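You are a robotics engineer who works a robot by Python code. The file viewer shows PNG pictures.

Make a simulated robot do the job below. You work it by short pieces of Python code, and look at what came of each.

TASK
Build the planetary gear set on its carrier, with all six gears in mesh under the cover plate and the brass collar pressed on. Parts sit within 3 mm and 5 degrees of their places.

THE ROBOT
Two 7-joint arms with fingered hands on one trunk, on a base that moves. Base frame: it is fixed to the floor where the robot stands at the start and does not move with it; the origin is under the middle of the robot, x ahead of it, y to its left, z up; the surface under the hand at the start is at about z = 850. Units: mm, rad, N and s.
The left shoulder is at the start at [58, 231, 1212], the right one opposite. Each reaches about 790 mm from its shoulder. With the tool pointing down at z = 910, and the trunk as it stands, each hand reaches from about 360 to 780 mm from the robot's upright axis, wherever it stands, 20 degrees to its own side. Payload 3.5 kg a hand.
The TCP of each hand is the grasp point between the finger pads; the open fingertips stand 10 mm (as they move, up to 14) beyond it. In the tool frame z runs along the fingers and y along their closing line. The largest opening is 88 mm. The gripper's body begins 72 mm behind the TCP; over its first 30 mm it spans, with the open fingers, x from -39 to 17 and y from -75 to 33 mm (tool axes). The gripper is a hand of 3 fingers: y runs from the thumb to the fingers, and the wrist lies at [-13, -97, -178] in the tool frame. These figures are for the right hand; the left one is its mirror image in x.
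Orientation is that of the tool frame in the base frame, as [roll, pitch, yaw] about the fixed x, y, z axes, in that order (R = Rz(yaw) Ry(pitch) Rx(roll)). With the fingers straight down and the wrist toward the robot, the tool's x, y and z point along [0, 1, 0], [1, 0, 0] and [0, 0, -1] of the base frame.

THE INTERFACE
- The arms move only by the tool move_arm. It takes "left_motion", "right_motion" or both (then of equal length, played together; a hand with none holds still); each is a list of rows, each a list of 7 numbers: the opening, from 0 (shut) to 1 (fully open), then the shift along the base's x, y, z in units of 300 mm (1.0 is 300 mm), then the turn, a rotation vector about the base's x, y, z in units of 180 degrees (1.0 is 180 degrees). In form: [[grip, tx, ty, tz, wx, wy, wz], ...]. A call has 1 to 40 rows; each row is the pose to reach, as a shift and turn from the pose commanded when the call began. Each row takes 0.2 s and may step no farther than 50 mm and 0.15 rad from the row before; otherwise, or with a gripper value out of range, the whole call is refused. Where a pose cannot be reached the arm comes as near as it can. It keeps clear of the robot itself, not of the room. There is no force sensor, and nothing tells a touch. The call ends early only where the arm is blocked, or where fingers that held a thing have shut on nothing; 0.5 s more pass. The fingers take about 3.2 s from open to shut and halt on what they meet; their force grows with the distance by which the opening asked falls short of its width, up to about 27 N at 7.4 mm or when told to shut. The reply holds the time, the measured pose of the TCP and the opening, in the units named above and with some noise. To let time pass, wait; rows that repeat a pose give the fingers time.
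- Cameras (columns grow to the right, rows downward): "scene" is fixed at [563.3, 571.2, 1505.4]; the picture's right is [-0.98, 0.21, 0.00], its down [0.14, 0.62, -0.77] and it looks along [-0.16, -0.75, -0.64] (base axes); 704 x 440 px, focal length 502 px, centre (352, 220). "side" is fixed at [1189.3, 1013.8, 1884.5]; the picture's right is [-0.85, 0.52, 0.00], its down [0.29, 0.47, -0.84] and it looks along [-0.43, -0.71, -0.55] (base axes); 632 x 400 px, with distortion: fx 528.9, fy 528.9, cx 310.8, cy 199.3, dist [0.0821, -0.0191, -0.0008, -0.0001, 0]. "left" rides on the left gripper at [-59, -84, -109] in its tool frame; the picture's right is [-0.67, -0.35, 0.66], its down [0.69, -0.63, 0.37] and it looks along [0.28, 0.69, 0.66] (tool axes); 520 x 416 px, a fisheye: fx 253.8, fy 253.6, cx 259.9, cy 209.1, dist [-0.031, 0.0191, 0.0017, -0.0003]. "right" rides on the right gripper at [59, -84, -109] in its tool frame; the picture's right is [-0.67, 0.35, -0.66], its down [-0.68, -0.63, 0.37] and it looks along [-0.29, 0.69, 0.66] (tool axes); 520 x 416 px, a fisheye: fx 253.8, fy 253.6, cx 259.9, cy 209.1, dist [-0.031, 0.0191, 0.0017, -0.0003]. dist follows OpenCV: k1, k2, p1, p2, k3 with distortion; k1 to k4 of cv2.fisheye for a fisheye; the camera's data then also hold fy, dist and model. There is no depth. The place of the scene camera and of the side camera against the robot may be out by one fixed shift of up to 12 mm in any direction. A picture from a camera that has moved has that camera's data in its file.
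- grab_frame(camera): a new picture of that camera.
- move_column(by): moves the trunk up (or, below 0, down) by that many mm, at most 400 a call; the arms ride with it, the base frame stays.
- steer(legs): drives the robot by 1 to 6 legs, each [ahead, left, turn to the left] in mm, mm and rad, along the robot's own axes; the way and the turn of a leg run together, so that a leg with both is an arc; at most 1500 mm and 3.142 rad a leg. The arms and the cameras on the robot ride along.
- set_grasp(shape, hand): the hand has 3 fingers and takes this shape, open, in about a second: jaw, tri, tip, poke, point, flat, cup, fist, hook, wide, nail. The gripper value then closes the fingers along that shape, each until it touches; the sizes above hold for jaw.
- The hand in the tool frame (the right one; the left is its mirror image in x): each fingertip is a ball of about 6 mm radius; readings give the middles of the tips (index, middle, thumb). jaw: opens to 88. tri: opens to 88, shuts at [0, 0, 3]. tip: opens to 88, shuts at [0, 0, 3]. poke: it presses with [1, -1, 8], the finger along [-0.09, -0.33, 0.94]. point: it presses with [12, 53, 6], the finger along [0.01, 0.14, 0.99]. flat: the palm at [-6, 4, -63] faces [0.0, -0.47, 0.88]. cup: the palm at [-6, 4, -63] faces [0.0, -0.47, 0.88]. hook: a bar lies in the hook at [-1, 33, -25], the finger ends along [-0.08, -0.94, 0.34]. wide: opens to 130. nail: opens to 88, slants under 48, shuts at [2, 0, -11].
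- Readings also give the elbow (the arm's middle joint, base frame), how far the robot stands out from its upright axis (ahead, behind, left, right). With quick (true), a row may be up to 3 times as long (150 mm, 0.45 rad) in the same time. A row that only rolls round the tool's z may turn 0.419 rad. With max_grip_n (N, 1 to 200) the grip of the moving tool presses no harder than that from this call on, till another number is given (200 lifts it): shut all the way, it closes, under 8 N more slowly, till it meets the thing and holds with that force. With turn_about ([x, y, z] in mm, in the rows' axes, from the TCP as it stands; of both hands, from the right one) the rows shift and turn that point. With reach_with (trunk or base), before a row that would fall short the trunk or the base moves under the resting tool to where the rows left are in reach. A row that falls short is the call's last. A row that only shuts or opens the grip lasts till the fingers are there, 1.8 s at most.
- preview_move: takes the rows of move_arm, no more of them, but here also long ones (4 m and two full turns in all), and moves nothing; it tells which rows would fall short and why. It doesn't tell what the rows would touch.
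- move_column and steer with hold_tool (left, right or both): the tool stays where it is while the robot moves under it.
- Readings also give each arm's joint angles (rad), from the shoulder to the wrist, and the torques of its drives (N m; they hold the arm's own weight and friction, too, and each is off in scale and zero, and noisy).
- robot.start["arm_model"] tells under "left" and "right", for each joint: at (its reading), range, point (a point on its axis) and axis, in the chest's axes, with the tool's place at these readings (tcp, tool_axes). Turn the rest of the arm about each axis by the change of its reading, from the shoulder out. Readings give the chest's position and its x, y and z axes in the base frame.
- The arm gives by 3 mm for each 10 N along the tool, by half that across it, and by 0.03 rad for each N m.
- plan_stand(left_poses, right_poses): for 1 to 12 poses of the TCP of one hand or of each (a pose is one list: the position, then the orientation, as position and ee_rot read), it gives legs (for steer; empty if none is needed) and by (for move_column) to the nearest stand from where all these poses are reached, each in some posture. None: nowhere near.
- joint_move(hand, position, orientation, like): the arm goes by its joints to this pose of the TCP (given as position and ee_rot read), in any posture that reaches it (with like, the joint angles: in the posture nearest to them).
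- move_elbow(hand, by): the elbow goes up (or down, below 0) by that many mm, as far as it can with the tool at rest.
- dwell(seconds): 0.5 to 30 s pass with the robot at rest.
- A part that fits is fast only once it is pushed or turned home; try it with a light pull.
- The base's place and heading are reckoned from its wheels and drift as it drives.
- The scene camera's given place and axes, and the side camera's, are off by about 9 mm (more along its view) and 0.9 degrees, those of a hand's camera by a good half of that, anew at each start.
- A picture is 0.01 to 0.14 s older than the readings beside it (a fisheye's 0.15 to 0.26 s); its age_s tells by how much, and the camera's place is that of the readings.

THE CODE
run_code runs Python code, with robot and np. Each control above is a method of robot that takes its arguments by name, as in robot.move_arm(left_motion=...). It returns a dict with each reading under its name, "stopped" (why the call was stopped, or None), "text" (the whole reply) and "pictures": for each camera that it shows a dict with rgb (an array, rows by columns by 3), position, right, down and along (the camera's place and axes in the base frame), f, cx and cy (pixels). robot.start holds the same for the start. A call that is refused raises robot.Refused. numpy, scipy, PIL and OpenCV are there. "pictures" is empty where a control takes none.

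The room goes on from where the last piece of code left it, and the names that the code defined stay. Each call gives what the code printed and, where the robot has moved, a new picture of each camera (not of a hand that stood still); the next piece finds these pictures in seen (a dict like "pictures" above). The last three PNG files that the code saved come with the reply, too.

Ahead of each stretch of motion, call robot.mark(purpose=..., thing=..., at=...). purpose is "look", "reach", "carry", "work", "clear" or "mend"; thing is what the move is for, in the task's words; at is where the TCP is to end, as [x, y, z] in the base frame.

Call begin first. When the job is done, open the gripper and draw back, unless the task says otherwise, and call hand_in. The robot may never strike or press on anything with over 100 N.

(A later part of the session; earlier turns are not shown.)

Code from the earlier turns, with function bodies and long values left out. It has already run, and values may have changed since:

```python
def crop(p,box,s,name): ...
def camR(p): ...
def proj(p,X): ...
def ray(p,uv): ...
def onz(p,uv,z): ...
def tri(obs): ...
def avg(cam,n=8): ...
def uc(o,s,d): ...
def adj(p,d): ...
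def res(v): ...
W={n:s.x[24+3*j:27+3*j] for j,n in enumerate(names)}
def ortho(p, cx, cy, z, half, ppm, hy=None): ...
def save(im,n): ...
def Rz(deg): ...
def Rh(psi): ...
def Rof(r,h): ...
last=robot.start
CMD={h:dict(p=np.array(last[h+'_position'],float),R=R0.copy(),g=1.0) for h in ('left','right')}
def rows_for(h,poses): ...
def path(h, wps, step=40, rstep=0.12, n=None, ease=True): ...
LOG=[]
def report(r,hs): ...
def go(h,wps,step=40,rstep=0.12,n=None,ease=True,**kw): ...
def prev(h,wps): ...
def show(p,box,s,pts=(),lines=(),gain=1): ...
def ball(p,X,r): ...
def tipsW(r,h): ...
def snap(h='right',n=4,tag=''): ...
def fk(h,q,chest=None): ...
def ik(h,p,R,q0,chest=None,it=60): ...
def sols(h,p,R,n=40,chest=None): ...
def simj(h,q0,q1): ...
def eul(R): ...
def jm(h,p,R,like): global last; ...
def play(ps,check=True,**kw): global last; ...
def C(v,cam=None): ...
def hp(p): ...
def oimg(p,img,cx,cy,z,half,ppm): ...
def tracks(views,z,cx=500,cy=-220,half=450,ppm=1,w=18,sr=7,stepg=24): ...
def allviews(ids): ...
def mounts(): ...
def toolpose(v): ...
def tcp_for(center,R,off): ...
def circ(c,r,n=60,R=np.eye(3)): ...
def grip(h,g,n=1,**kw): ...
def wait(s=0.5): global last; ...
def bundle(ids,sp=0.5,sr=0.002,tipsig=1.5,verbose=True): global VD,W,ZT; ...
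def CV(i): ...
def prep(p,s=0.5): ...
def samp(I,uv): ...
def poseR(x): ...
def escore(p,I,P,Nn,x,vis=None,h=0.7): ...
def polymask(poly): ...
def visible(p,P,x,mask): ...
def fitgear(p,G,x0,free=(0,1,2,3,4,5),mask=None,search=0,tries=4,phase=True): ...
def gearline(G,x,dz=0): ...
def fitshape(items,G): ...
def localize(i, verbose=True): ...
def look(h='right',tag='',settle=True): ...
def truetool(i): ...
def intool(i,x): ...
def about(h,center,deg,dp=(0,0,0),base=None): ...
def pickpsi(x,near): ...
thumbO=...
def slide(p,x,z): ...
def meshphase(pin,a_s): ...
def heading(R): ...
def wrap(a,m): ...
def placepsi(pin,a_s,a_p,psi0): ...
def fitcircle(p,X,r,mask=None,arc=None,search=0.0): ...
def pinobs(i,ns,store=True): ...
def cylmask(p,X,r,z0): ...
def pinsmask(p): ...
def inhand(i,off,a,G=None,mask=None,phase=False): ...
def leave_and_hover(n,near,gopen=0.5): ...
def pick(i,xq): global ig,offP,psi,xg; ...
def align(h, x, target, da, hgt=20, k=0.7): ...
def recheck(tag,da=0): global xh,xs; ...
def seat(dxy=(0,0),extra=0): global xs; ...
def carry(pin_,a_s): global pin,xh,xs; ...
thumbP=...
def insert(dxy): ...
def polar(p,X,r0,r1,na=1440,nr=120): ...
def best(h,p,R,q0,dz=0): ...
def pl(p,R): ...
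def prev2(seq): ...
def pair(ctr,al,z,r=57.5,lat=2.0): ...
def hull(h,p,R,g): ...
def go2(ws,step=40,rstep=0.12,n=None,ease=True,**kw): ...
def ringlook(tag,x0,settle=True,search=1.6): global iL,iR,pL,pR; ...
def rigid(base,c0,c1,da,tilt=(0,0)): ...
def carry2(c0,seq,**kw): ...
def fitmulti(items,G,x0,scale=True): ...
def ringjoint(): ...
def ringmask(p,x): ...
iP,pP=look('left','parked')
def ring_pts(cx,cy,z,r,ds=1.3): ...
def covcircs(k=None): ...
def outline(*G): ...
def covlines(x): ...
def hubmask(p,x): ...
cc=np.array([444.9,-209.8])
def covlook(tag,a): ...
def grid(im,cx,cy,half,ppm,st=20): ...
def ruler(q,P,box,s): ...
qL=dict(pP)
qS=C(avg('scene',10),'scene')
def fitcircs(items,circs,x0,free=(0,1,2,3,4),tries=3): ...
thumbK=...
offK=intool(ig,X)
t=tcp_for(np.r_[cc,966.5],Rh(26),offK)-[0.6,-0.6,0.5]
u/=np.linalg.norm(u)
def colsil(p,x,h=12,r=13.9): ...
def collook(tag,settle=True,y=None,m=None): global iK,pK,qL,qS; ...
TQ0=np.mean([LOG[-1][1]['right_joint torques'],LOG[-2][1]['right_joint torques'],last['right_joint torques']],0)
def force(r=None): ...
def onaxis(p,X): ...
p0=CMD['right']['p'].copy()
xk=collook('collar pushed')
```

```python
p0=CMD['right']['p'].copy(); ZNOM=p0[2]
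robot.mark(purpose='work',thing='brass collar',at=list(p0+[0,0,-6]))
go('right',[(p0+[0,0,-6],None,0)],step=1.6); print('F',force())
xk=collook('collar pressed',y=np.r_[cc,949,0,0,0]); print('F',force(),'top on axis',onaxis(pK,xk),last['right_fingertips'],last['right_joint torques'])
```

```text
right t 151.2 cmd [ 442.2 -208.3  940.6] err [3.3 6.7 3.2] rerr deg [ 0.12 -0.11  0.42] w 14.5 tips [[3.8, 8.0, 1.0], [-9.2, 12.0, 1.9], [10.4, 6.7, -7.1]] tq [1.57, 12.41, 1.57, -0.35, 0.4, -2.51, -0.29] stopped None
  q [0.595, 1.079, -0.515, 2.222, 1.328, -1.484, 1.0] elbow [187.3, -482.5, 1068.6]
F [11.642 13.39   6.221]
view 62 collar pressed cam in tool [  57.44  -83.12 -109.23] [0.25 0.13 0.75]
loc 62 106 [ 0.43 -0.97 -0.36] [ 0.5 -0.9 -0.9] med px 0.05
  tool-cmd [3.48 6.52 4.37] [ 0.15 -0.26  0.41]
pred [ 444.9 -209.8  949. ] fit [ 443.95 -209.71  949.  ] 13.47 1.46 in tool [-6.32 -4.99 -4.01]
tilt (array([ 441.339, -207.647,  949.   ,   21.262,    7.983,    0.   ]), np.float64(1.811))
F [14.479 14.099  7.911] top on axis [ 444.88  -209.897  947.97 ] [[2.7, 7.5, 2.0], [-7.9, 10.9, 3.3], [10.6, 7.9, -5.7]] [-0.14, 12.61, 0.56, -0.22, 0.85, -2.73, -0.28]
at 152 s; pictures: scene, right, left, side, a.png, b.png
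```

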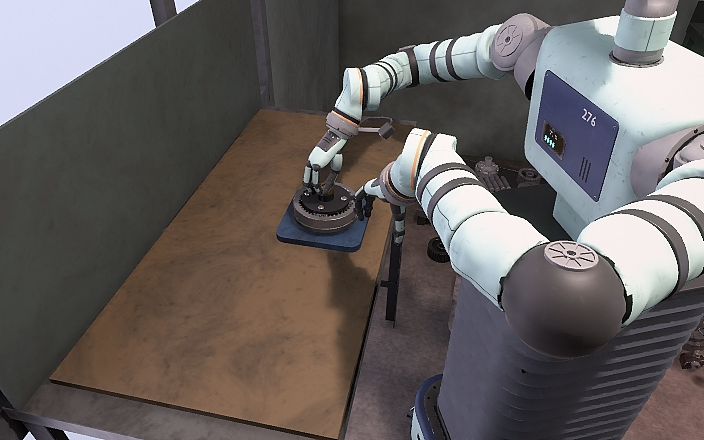

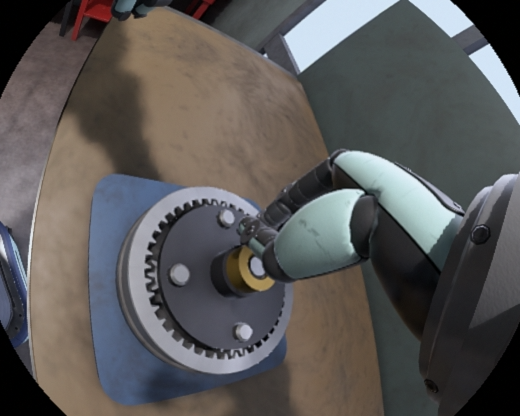

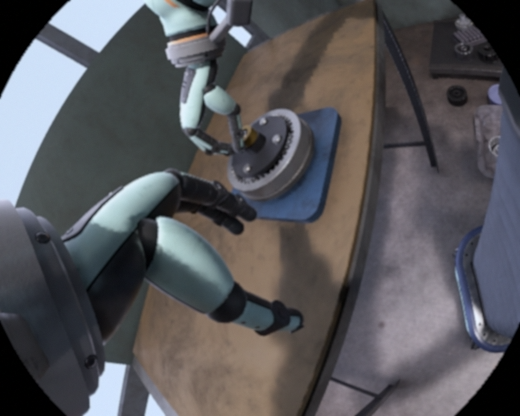

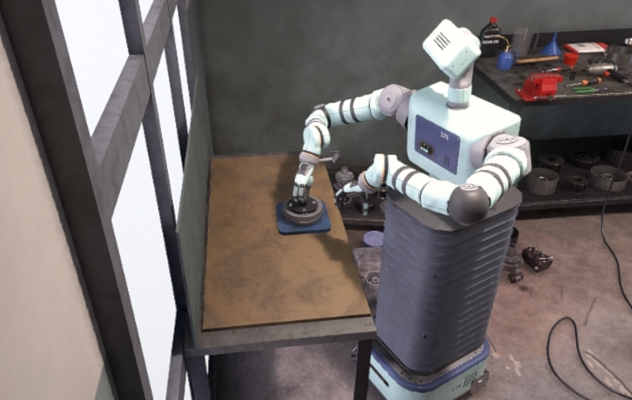

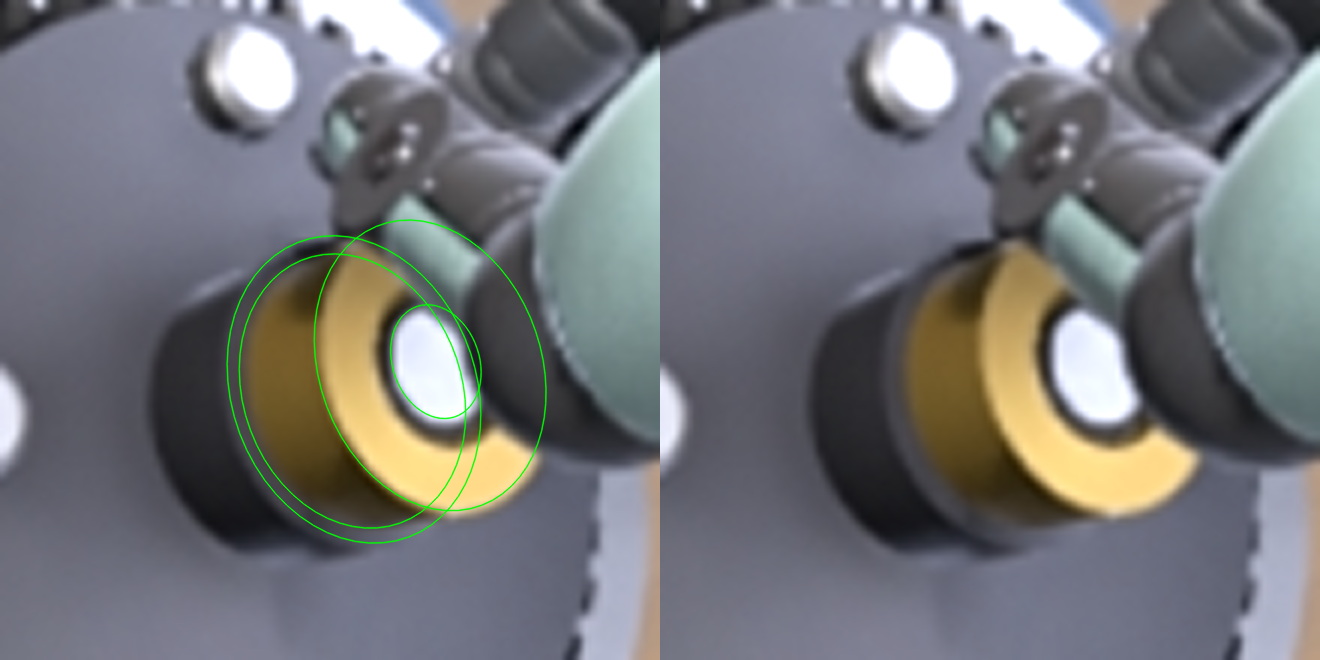

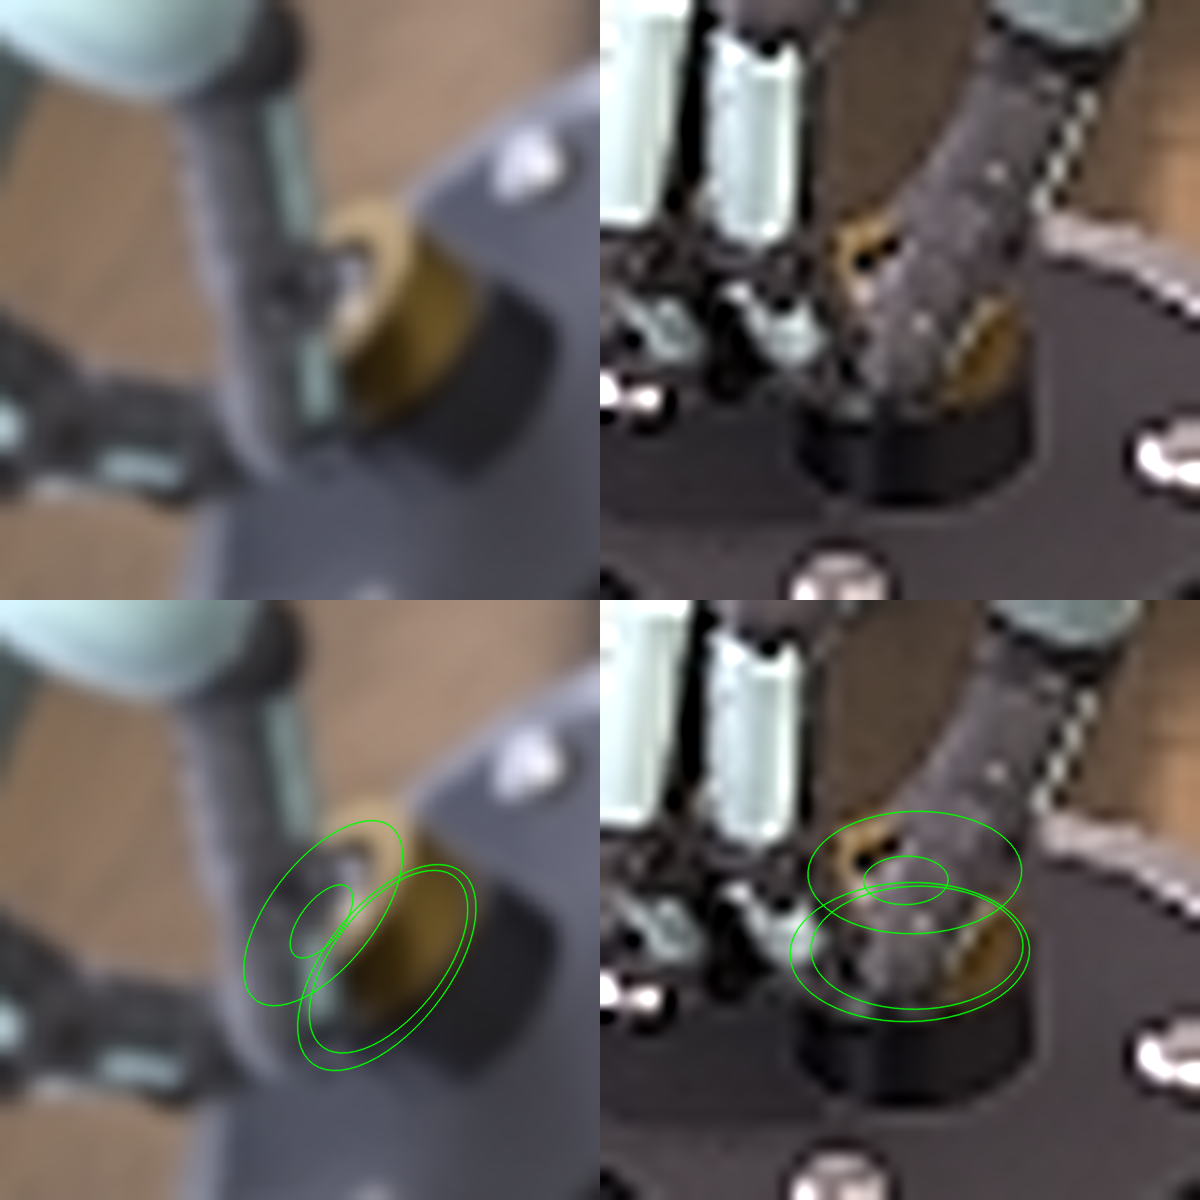

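```python
p0=CMD['right']['p'].copy(); R_=CMD['right']['R']
robot.mark(purpose='mend',thing='brass collar',at=list(p0+[0,0,25]))
play({'right':[(p0+[1,2,3],R_,.3),(p0+[1,2,3],R_,.34)]},check=False,max_grip_n=8); print('F',force())
go('right',[(p0+[1,2,12],None,.34),(p0+[0,0,25],None,.34)],step=4.5); print('F',force())
i,p=look('right','collar free'); iP,pP=look('left','parked2',False)
X,r_,s=fitcircle(p,np.r_[cc,949],13.9,thumbP,search=1.5); print(X,r_,s,onaxis(p,X))
L=colsil(p,np.r_[cc,948.5,0,0,0])+[circ(np.r_[cc,936.4],15.7)]; qS=C(avg('scene',8),'scene')
save(np.hstack([show(p,(175,205,285,315),6,[],L,1.5),show(p,(175,205,285,315),6,[],[],1.5)]),'a.png')
save(np.vstack([np.hstack([show(pP,(215,105,275,165),10,[],l,1.4),show(qS,(305,168,345,208),15,[],l,1.5)]) for l in ([],L)]),'b.png')
```

```text
right t 153.9 cmd [ 443.2 -206.3  943.6] err [-1.2  1.7 -0.4] rerr deg [0.06 0.13 0.08] w 31.4 tips [[5.2, 20.0, 4.5], [-10.1, 20.3, 3.6], [-0.2, -22.2, 1.3]] tq [8.22, 7.57, 5.33, 1.31, -0.19, 0.33, 0.02] stopped None
  q [0.6, 1.08, -0.52, 2.222, 1.333, -1.494, 1.011] elbow [188.1, -481.4, 1066.0]
F [-0.122 -0.189  0.38 ]
right t 155.4 cmd [ 442.2 -208.3  965.6] err [ 0.1  1.9 -0.4] rerr deg [0.06 0.13 0.08] w 31.3 tips [[5.2, 20.0, 4.5], [-10.1, 20.3, 3.6], [-0.2, -22.2, 1.3]] tq [8.5, 7.95, 5.26, 0.97, -0.15, 0.27, 0.03] stopped None
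  q [0.642, 1.121, -0.501, 2.243, 1.407, -1.522, 1.038] elbow [195.7, -487.1, 1082.7]
F [-0.074  0.119  0.521]
view 63 collar free cam in tool [  56.84  -85.14 -111.05] [0. 0. 0.]
loc 63 105 [-0.02  0.22 -1.14] [ 1.6 -1.2  0.7] med px 0.04
  tool-cmd [-0.92  0.54  0.09] [0.08 0.13 0.12]
view 64 parked2 cam in tool [ -59.33  -85.24 -111.37] [0. 0. 0.]
loc 64 35 [0.18 1.76 0.48] [-0.7 -0.4  2.2] med px 0.09
  tool-cmd [-2.46  3.45  2.64] [0.1  0.14 0.2 ]
[ 444.672 -210.184  949.   ] 14.033533218385593 1.9835209846496582 [ 444.841 -210.208  948.785]
at 156 s; pictures: scene, right, left, side, a.png, b.png
```

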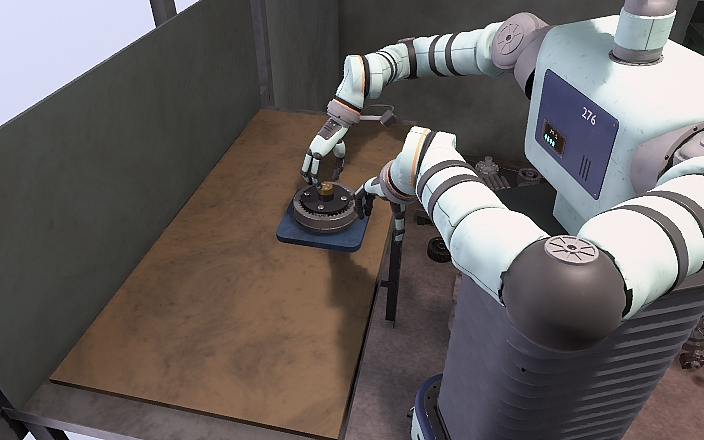

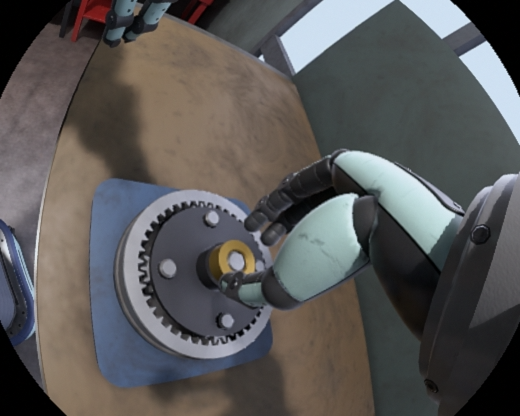

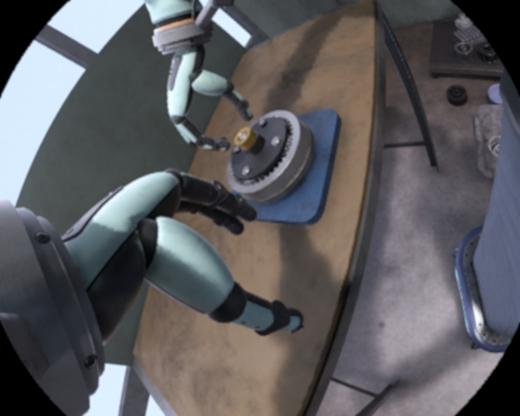

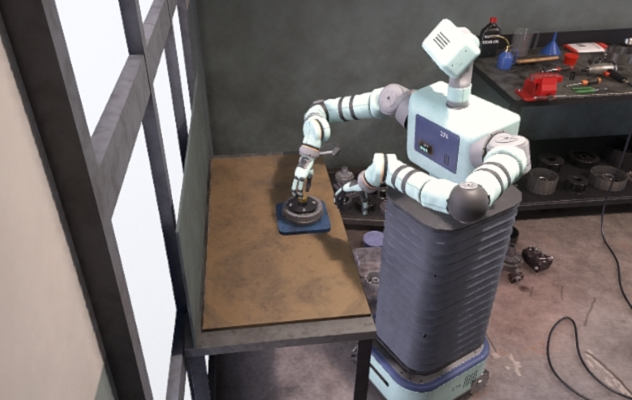

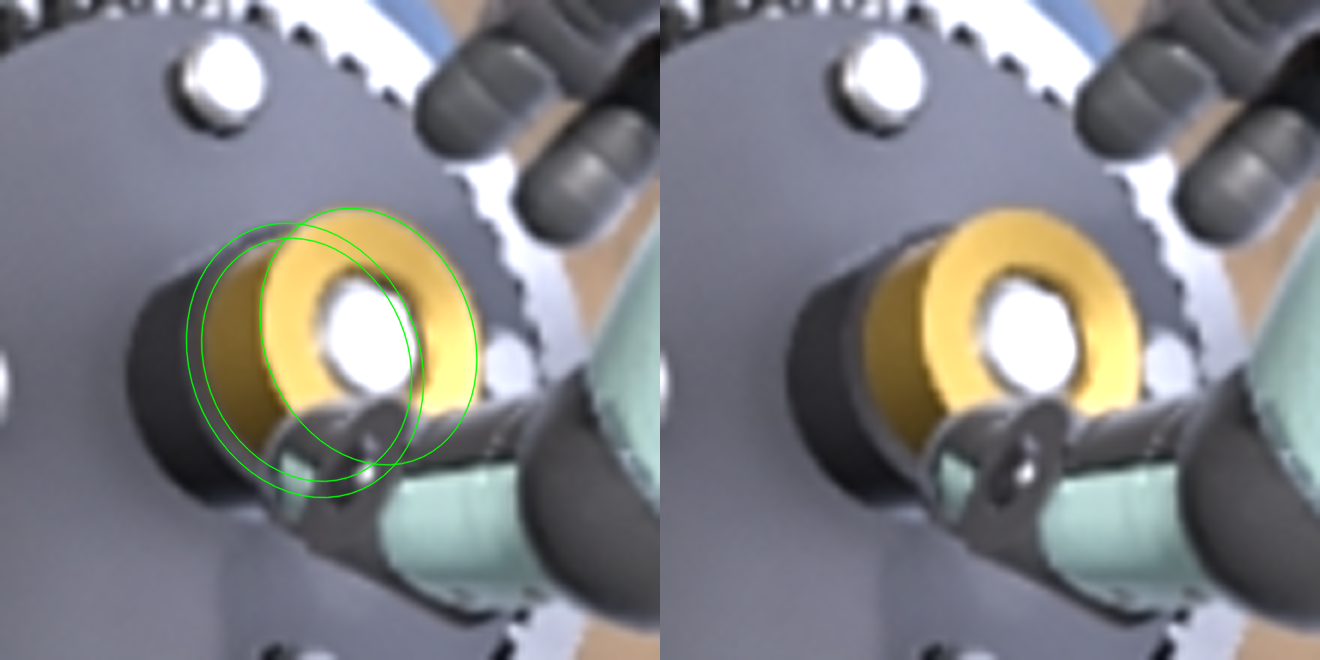

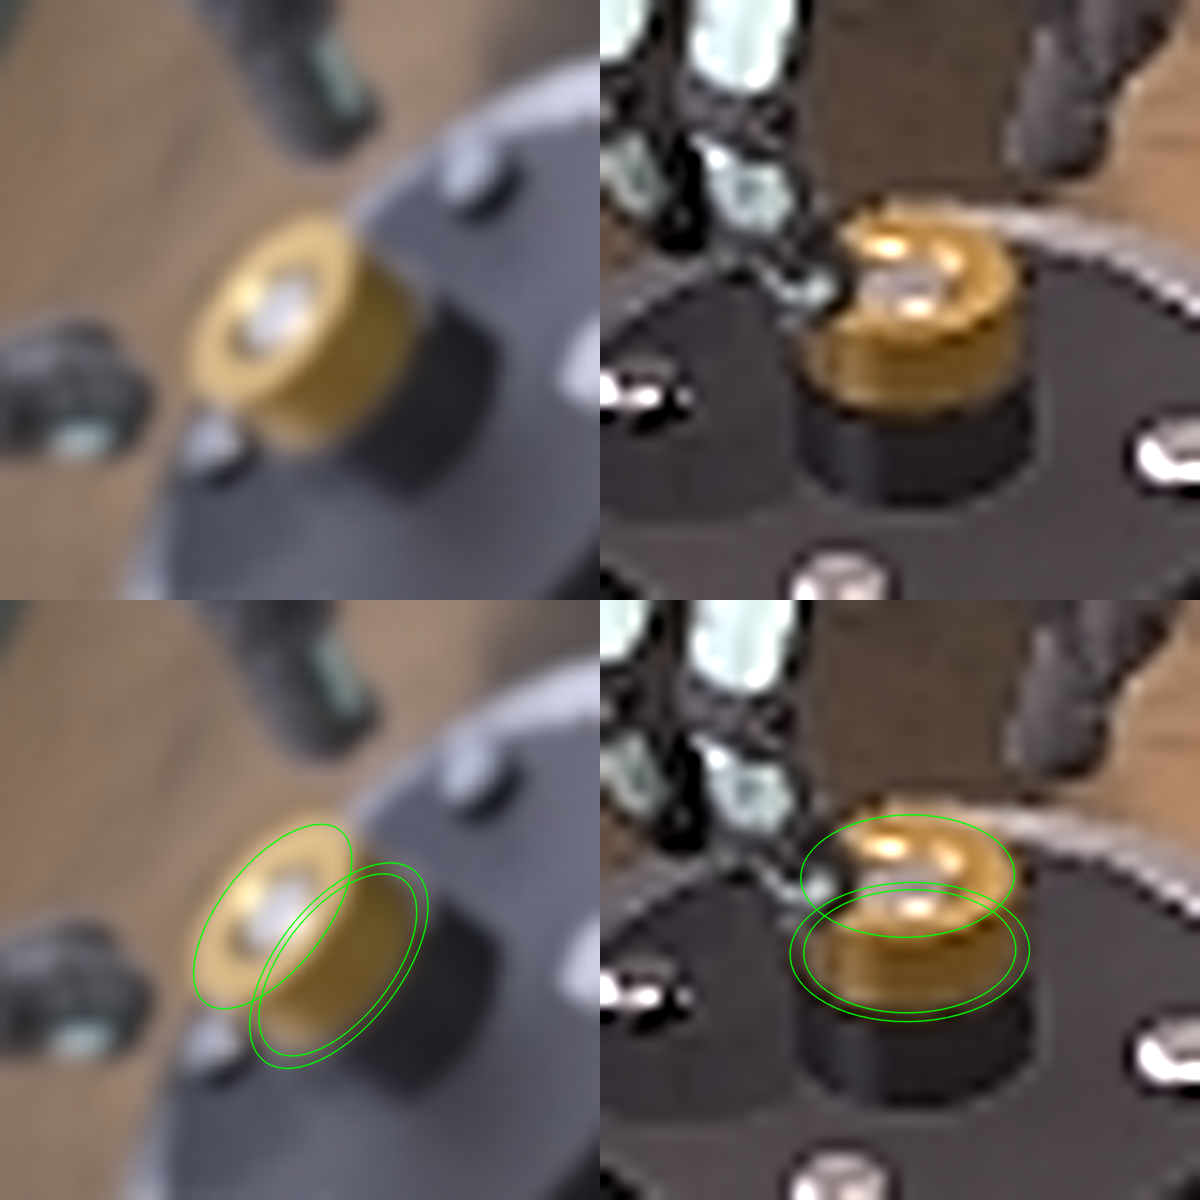

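```python
TQ0=np.mean([TQ0,LOG[-1][1]['right_joint torques'],last['right_joint torques']],0)
t=tcp_for([444.8,-210.0,965.0],Rh(26),(-2.1,0.4,0))-[-0.3,0.5,0]; print(t)
robot.mark(purpose='work',thing='brass collar',at=[t[0],t[1],950])
play({'right':[(t,Rh(26),.25),(t,Rh(26),.05)]},check=False,max_grip_n=200)
go('right',[([t[0],t[1],951],26,.05)],step=2.4); print('F',force())
i,p=look('right','top press',False); qS=C(avg('scene',4),'scene'); qL=avg('left',4)
save(np.hstack([show(p,(185,195,305,315),4,gain=1.5),show(qL,(200,95,280,175),6,gain=1.4),show(qS,(297,155,357,215),8,gain=1.5)]),'a.png')
```

```text
[ 443.82  -208.788  965.   ]
right t 157.1 cmd [ 443.8 -208.8  965. ] err [-0.2  0.3 -0.7] rerr deg [0.06 0.13 0.08] w 4.9 tips [[5.1, 7.2, 3.3], [-10.1, 9.3, 4.4], [-0.2, -9.0, 2.4]] tq [8.12, 8.0, 5.37, 1.2, -0.2, 0.3, 0.06] stopped None
  q [0.644, 1.119, -0.501, 2.232, 1.407, -1.518, 1.03] elbow [191.4, -487.4, 1080.7]
right t 159.2 cmd [ 443.8 -208.8  951. ] err [-1.9  2.3  6.8] rerr deg [-0.04  0.08  0.08] w 5.9 tips [[5.0, 7.6, 2.6], [-9.2, 8.2, 2.0], [-0.4, -8.5, 2.1]] tq [2.21, 6.91, -0.67, -0.68, 0.52, -0.38, -0.01] stopped None
  q [0.621, 1.093, -0.497, 2.22, 1.382, -1.518, 1.012] elbow [194.5, -485.2, 1073.1]
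F [-0.902 -1.623 17.355]
view 65 top press cam in tool [  57.09  -82.68 -109.67] [0. 0. 0.]
loc 65 114 [-0.2  -1.53  0.33] [-0.  -0.4 -1.4] med px 0.04
  tool-cmd [-1.18  0.49  7.61] [0.   0.02 0.12]
at 159 s; pictures: scene, right, side, a.png
```

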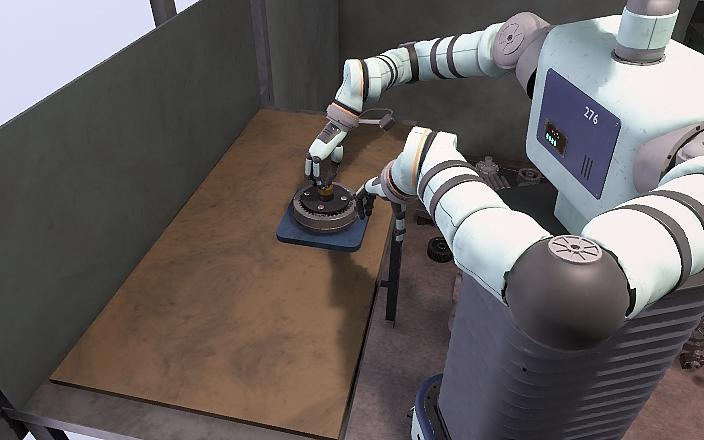

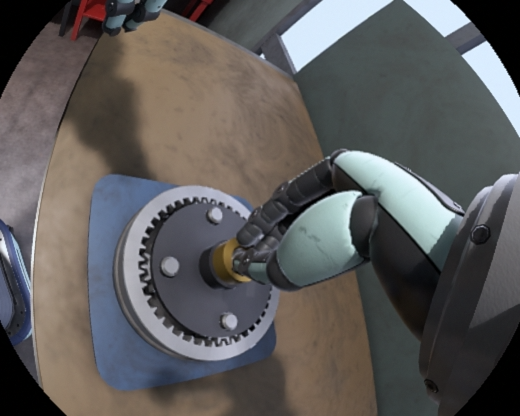

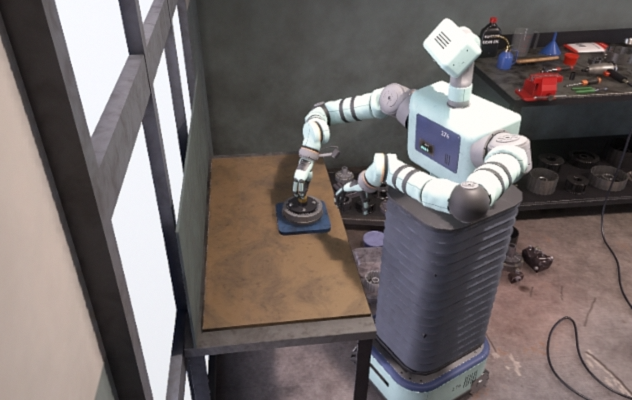

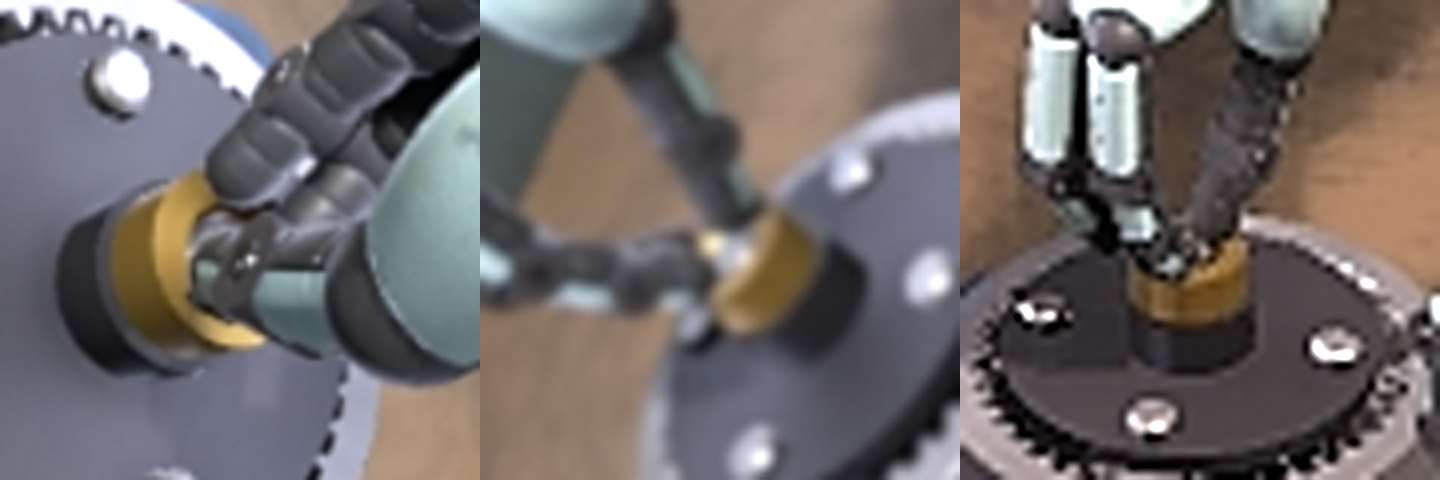

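```python
robot.mark(purpose='work',thing='brass collar',at=[t[0],t[1],946])
go('right',[([t[0]+0.4,t[1]-0.3,946],26,.05)],step=1.6); print('F',force())
go('right',[([t[0],t[1],964.5],26,.05)],step=5); print('F',force())
g=tcp_for([444.8,-210.0,947.3],Rh(26),(-2.3,0.3,0))-[-0.3,0.5,0.3]
robot.mark(purpose='reach',thing='brass collar',at=list(g))
grip('right',0.43)
i,p=look('right','after press',False); X,r_,s=fitcircle(p,np.r_[cc,949],13.9,thumbP,search=1.5); print(X,r_,s,onaxis(p,X))
go('right',[(g,26,.43)],step=6)
grip('right',0.0,max_grip_n=9); print('F',force())
xk=collook('light grip',False,y=np.r_[cc,948.6,0,0,0]); print('top on axis',onaxis(pK,xk)); iG0=iK; qS0=qS; qL0=qL
```

```text
right t 160.5 cmd [ 444.2 -209.1  946. ] err [-0.   1.  11.9] rerr deg [ 0.01 -0.03  0.2 ] w 5.5 tips [[5.4, 7.3, 3.0], [-9.2, 8.2, 2.0], [0.7, -8.7, 2.4]] tq [-2.22, 6.35, -4.04, -1.46, 0.89, -0.91, -0.18] stopped None
  q [0.625, 1.089, -0.497, 2.21, 1.382, -1.515, 1.002] elbow [192.9, -483.1, 1075.2]
F [-0.361 -1.398 26.877]
right t 162.0 cmd [ 443.8 -208.8  964.5] err [ 0.7  1.  -0.7] rerr deg [0.06 0.13 0.08] w 6.4 tips [[4.4, 7.6, 2.9], [-10.0, 9.3, 2.9], [0.0, -10.0, 1.7]] tq [8.01, 7.73, 5.29, 1.04, -0.2, 0.32, 0.05] stopped None
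  q [0.637, 1.108, -0.494, 2.229, 1.405, -1.525, 1.023] elbow [193.2, -484.8, 1079.0]
F [-0.463 -0.312  0.602]
right t 162.9 cmd [ 443.8 -208.8  964.5] err [ 0.7  0.9 -0.8] rerr deg [0.06 0.13 0.08] w 36.7 tips [[4.8, 25.0, 3.2], [-9.9, 25.1, 2.5], [0.0, -25.3, 1.7]] tq [8.18, 7.75, 5.34, 1.14, -0.18, 0.31, 0.05] stopped None
  q [0.637, 1.108, -0.494, 2.229, 1.405, -1.525, 1.023] elbow [191.7, -486.2, 1080.6]
view 66 after press cam in tool [  58.73  -83.54 -110.55] [0. 0. 0.]
loc 66 111 [ 0.2  -1.63 -0.52] [ 1.4 -0.4 -1.1] med px 0.05
  tool-cmd [ 0.26 -0.01  0.  ] [0.06 0.11 0.11]
[ 444.563 -210.245  949.   ] 14.203893490106699 2.0199499130249023 [ 444.832 -210.283  948.65 ]
right t 164.0 cmd [ 443.8 -208.6  947. ] err [-0.6  2.4  0.2] rerr deg [0.06 0.13 0.2 ] w 36.9 tips [[4.8, 25.0, 3.2], [-9.9, 25.1, 2.5], [0.0, -25.3, 1.7]] tq [7.76, 8.22, 5.43, 1.43, -0.2, 0.32, 0.06] stopped None
  q [0.6, 1.084, -0.51, 2.217, 1.346, -1.496, 1.002] elbow [188.8, -482.3, 1066.5]
right t 165.5 cmd [ 443.8 -208.6  947. ] err [-0.8  2.4  0.1] rerr deg [0.06 0.13 0.08] w 22.6 tips [[5.3, 15.2, 2.3], [-10.1, 16.7, 3.3], [0.1, -19.4, 2.1]] tq [8.59, 7.72, 5.52, 1.12, -0.31, 0.2, 0.03] stopped None
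  q [0.6, 1.084, -0.51, 2.218, 1.346, -1.496, 1.002] elbow [188.8, -482.3, 1066.5]
F [-0.3    0.418 -0.357]
view 67 light grip cam in tool [  56.8   -83.93 -110.05] [0. 0. 0.]
loc 67 105 [ 0.16 -0.75 -1.04] [ 0.4 -1.8 -0.4] med px 0.04
  tool-cmd [-0.8   0.56 -0.15] [0.09 0.12 0.15]
pred [ 444.9 -209.8  948.6] fit [ 445.06 -210.43  948.6 ] 14.28 2.03 in tool [-3.07  0.75 -1.76]
tilt (array([ 445.046, -209.95 ,  948.6  ,    0.237,   -1.27 ,    0.   ]), np.float64(2.017))
top on axis [ 444.813 -210.391  948.87 ]
at 166 s; pictures: scene, right, side, a.png, b.png
```

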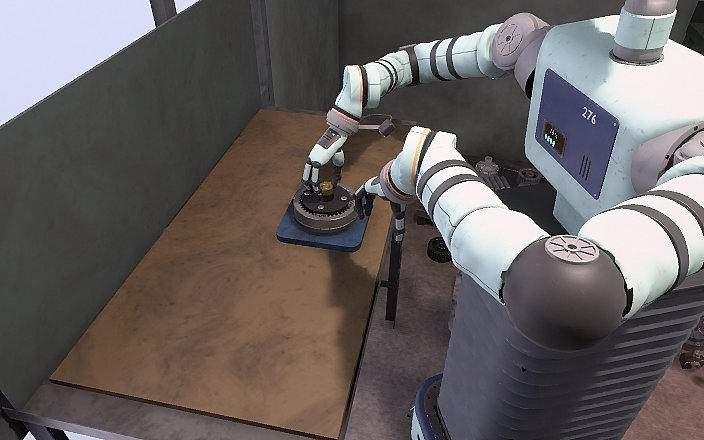

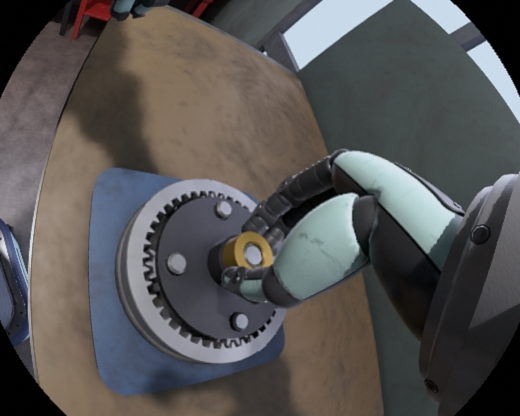

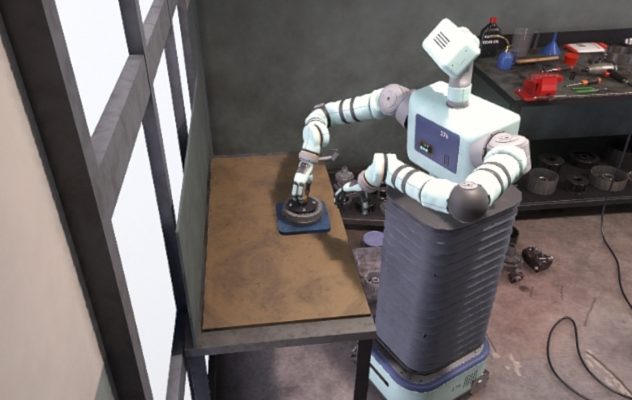

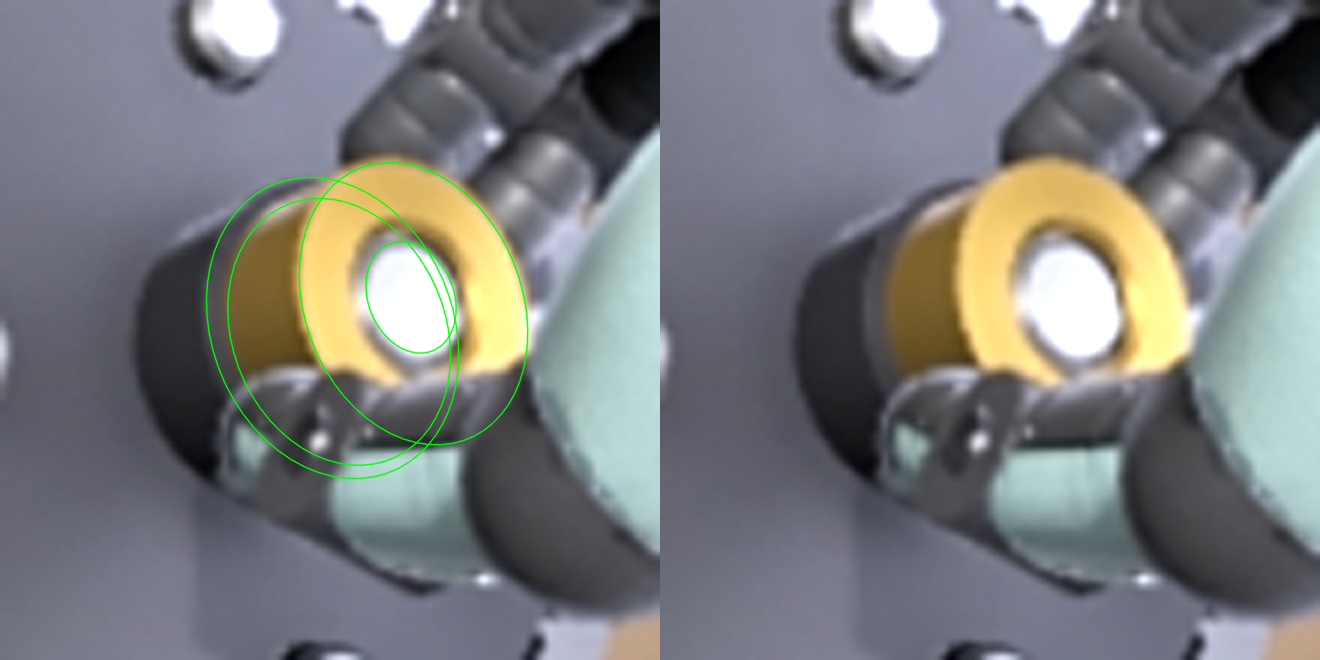

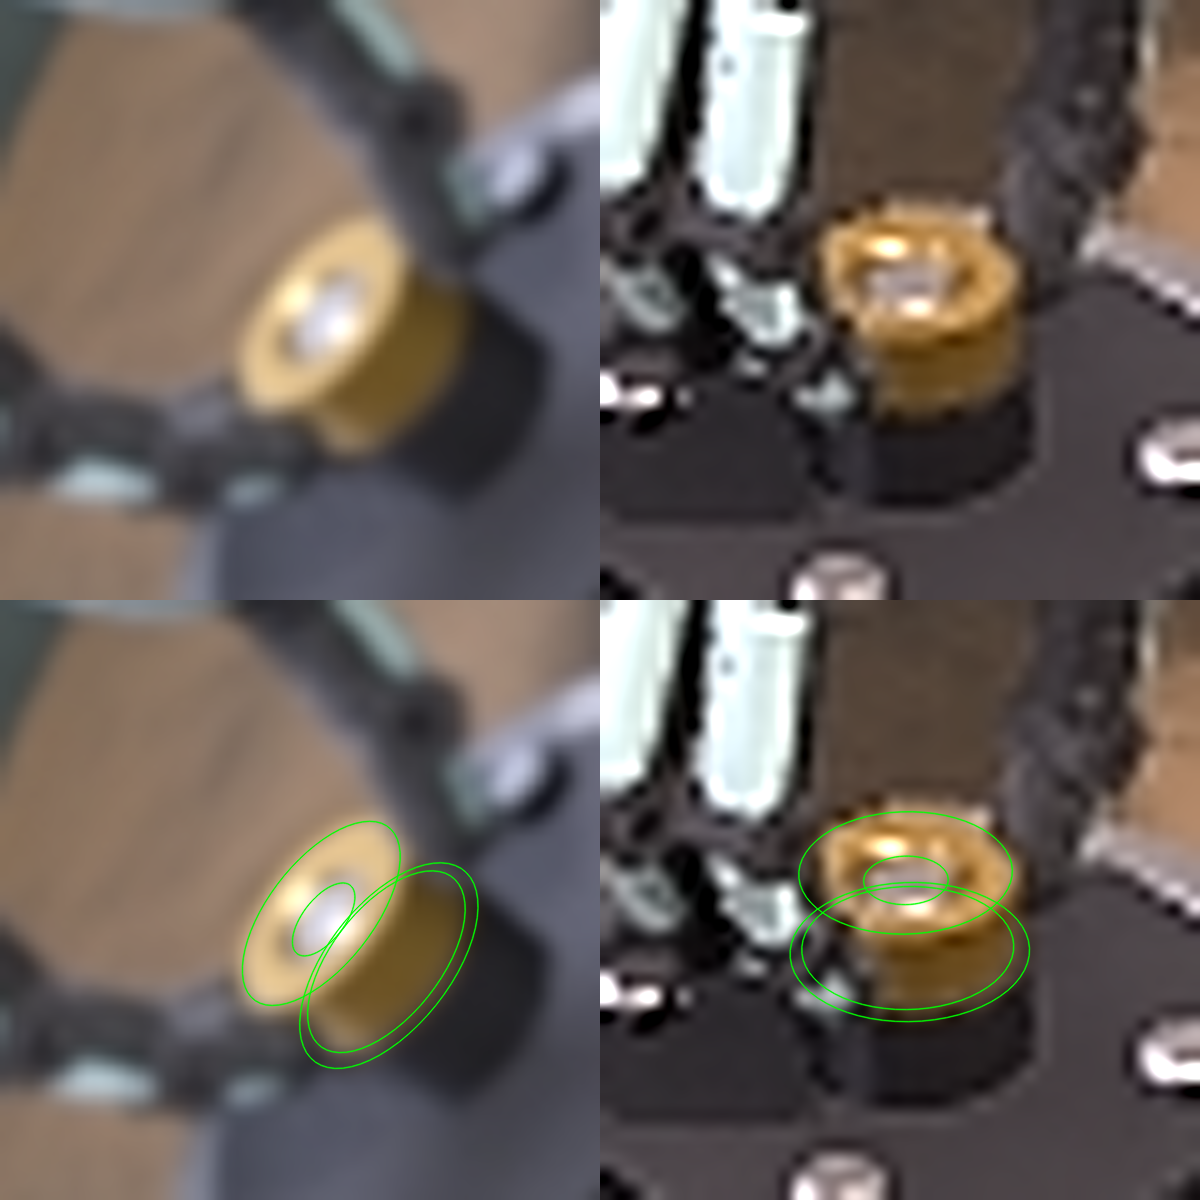

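```python
p0=CMD['right']['p'].copy()
robot.mark(purpose='work',thing='brass collar',at=list(p0+[0,0,3]))
go('right',[(p0+[0,0,3],None,0)],step=1.2); print('F',force())
xk=collook('pull',True,y=np.r_[cc,948.6,0,0,0]); print('F',force(),'top on axis',onaxis(pK,xk),last['right_fingertips'])
save(np.vstack([np.hstack([show(a,(210,105,270,165),10,gain=1.4),show(b_,(305,168,345,208),15,gain=1.5)]) for a,b_ in ((qL0,qS0),(qL,qS))]),'b.png')
```

```text
right t 166.6 cmd [ 443.8 -208.6  950. ] err [-0.7  1.6 -1.6] rerr deg [0.06 0.13 0.08] w 22.4 tips [[5.3, 15.2, 2.3], [-10.1, 16.7, 3.3], [0.1, -19.4, 2.1]] tq [10.18, 7.74, 7.66, 1.71, -0.74, 0.66, 0.05] stopped None
  q [0.606, 1.086, -0.51, 2.22, 1.349, -1.499, 1.005] elbow [186.8, -480.1, 1068.0]
F [-2.044 -0.31  -5.226]
view 68 pull cam in tool [  59.13  -83.01 -108.85] [0. 0. 0.]
loc 68 105 [ 0.71 -2.16  0.26] [ 2.1 -0.6 -0.8] med px 0.05
  tool-cmd [-0.29  0.8  -1.79] [0.12 0.15 0.15]
pred [ 444.9 -209.8  948.6] fit [ 445.04 -210.38  948.6 ] 14.16 2.04 in tool [-3.01  0.2  -0.4 ]
tilt (array([ 445.141, -210.04 ,  948.6  ,   -1.361,   -0.986,    0.   ]), np.float64(2.025))
F [-1.814 -0.292 -5.564] top on axis [ 444.819 -210.345  948.844] [[5.3, 15.2, 2.3], [-9.3, 16.2, 2.3], [0.1, -19.4, 2.1]]
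at 167 s; pictures: scene, side, a.png, b.png
```

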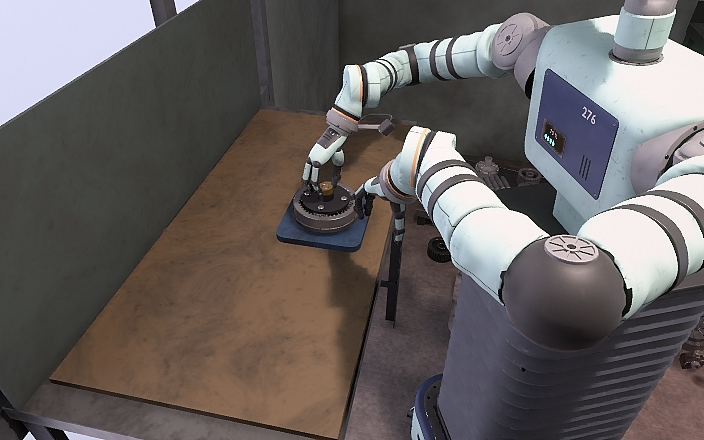

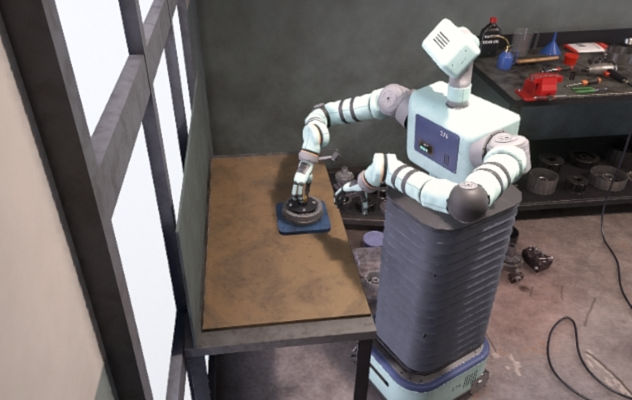

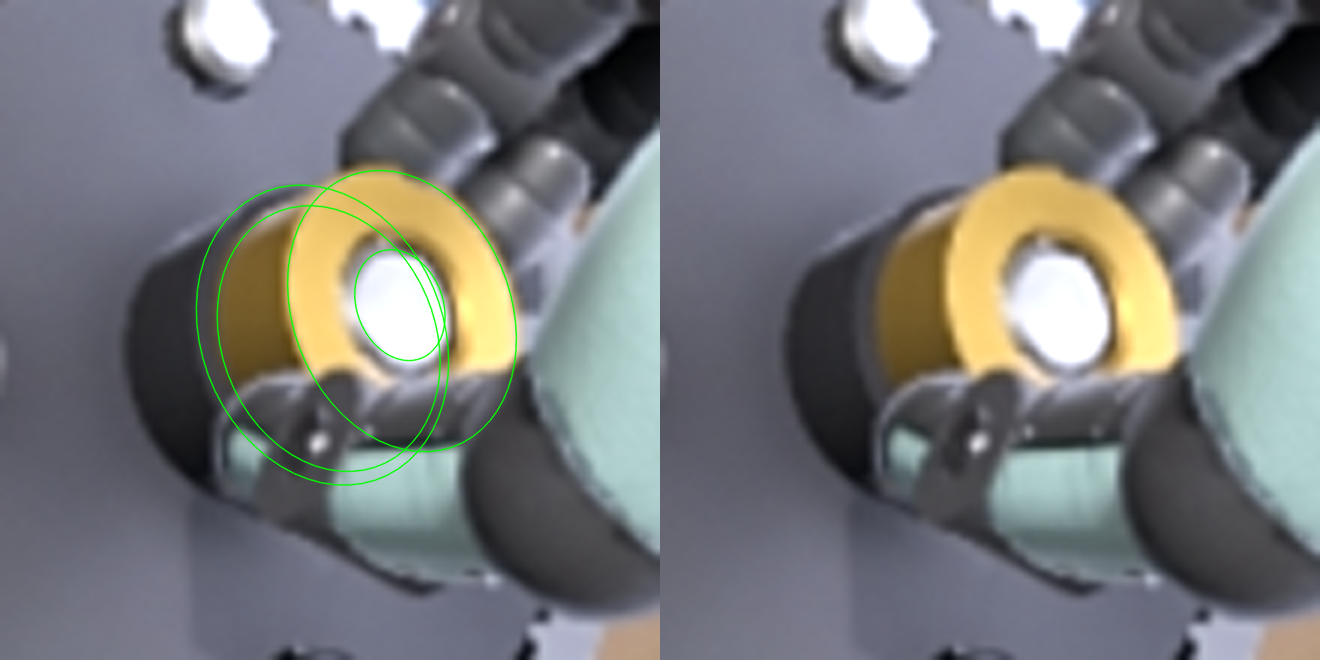

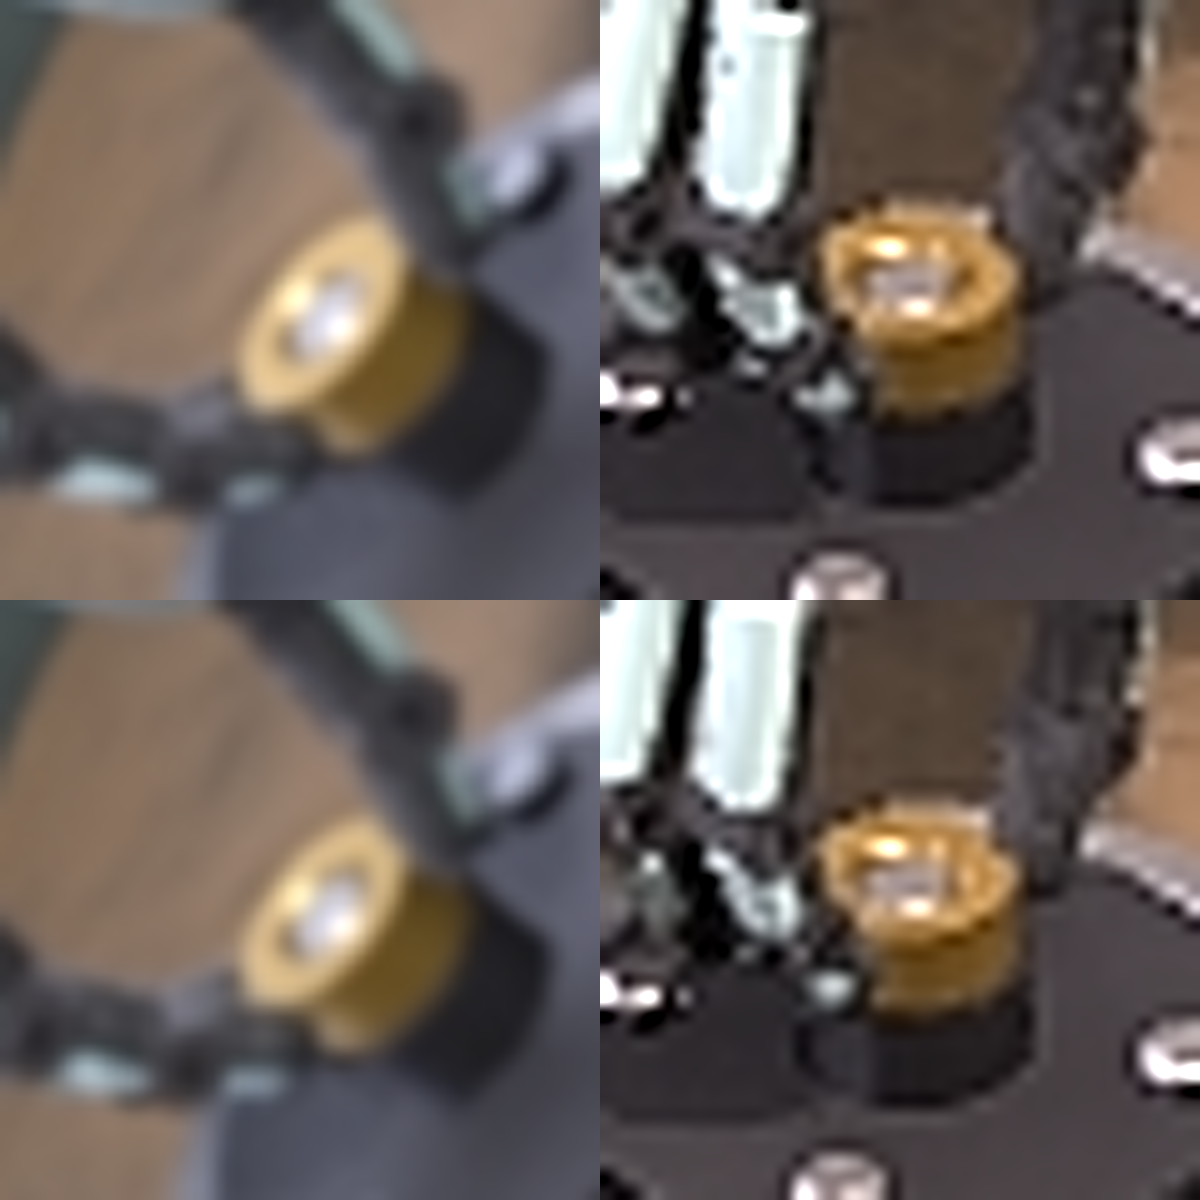

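```python
p0=CMD['right']['p'].copy(); e=np.array([440,-310,1045.])
robot.mark(purpose='clear',thing='brass collar',at=list(e))
grip('right',0.46)
go('right',[(p0+[0,0,35],None,.58),(e,20,1.0)],step=20)
i,p=look('right','final'); qL=dict(pP); qL['rgb']=avg('left',8)['rgb']; qS=C(avg('scene',8),'scene')
fm=np.maximum(thumbO,polymask([[(255,190),(300,160),(340,145),(340,200),(280,225)]]))
for nme,r_,z in (('ring',64.7,916.1),('cover',47.7,922.4),('collar',14.0,948.6)):
    print(nme,fitcircs([(p,fm),(qL,None)],[(0,0,0,r_,min(2,r_/14))],np.r_[444.7,-209.9,z,0,0,0]))
save(np.hstack([show(p,(40,120,210,300),4,gain=1.2),show(qS,(272,165,380,261),7.5,gain=1.2)]),'a.png')
```

```text
right t 168.4 cmd [ 443.8 -208.6  950. ] err [-0.3  0.9  0.4] rerr deg [0.06 0.13 0.08] w 39.0 tips [[4.8, 26.0, 2.6], [-9.1, 26.3, 2.3], [-0.4, -27.0, 2.9]] tq [7.97, 7.88, 5.32, 1.37, -0.18, 0.31, 0.06] stopped None
  q [0.609, 1.089, -0.508, 2.218, 1.356, -1.501, 1.005] elbow [188.7, -484.9, 1070.4]
right t 170.9 cmd [ 440. -310. 1045.] err [ 0.7  1.  -0.3] rerr deg [-0.04 -0.23  0.07] w 82.0 tips [[5.2, 47.7, 3.1], [-9.3, 49.7, 2.8], [0.3, -49.9, 1.0]] tq [6.99, 9.84, 5.5, -0.63, -0.16, 0.28, 0.08] stopped None
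  q [0.489, 1.436, -0.154, 2.175, 1.74, -1.442, 0.866] elbow [132.2, -529.3, 1157.6]
view 69 final cam in tool [  57.69  -82.47 -110.23] [0. 0. 0.]
loc 69 161 [-0.29 -0.61 -1.01] [ 1.1 -1.2  0.7] med px 0.04
  tool-cmd [ 1.17  0.75 -0.48] [-0.03 -0.17  0.1 ]
ring (array([ 444.653, -209.735,  915.447,   -0.373,   -0.384,    0.   ]), np.float64(3.742))
cover (array([ 444.307, -210.333,  922.328,   -0.146,   -0.416,    0.   ]), np.float64(3.184))
collar (array([ 444.695, -210.333,  948.922,   -0.238,   -2.238,    0.   ]), np.float64(3.985))
at 171 s; pictures: scene, right, side, a.png
```

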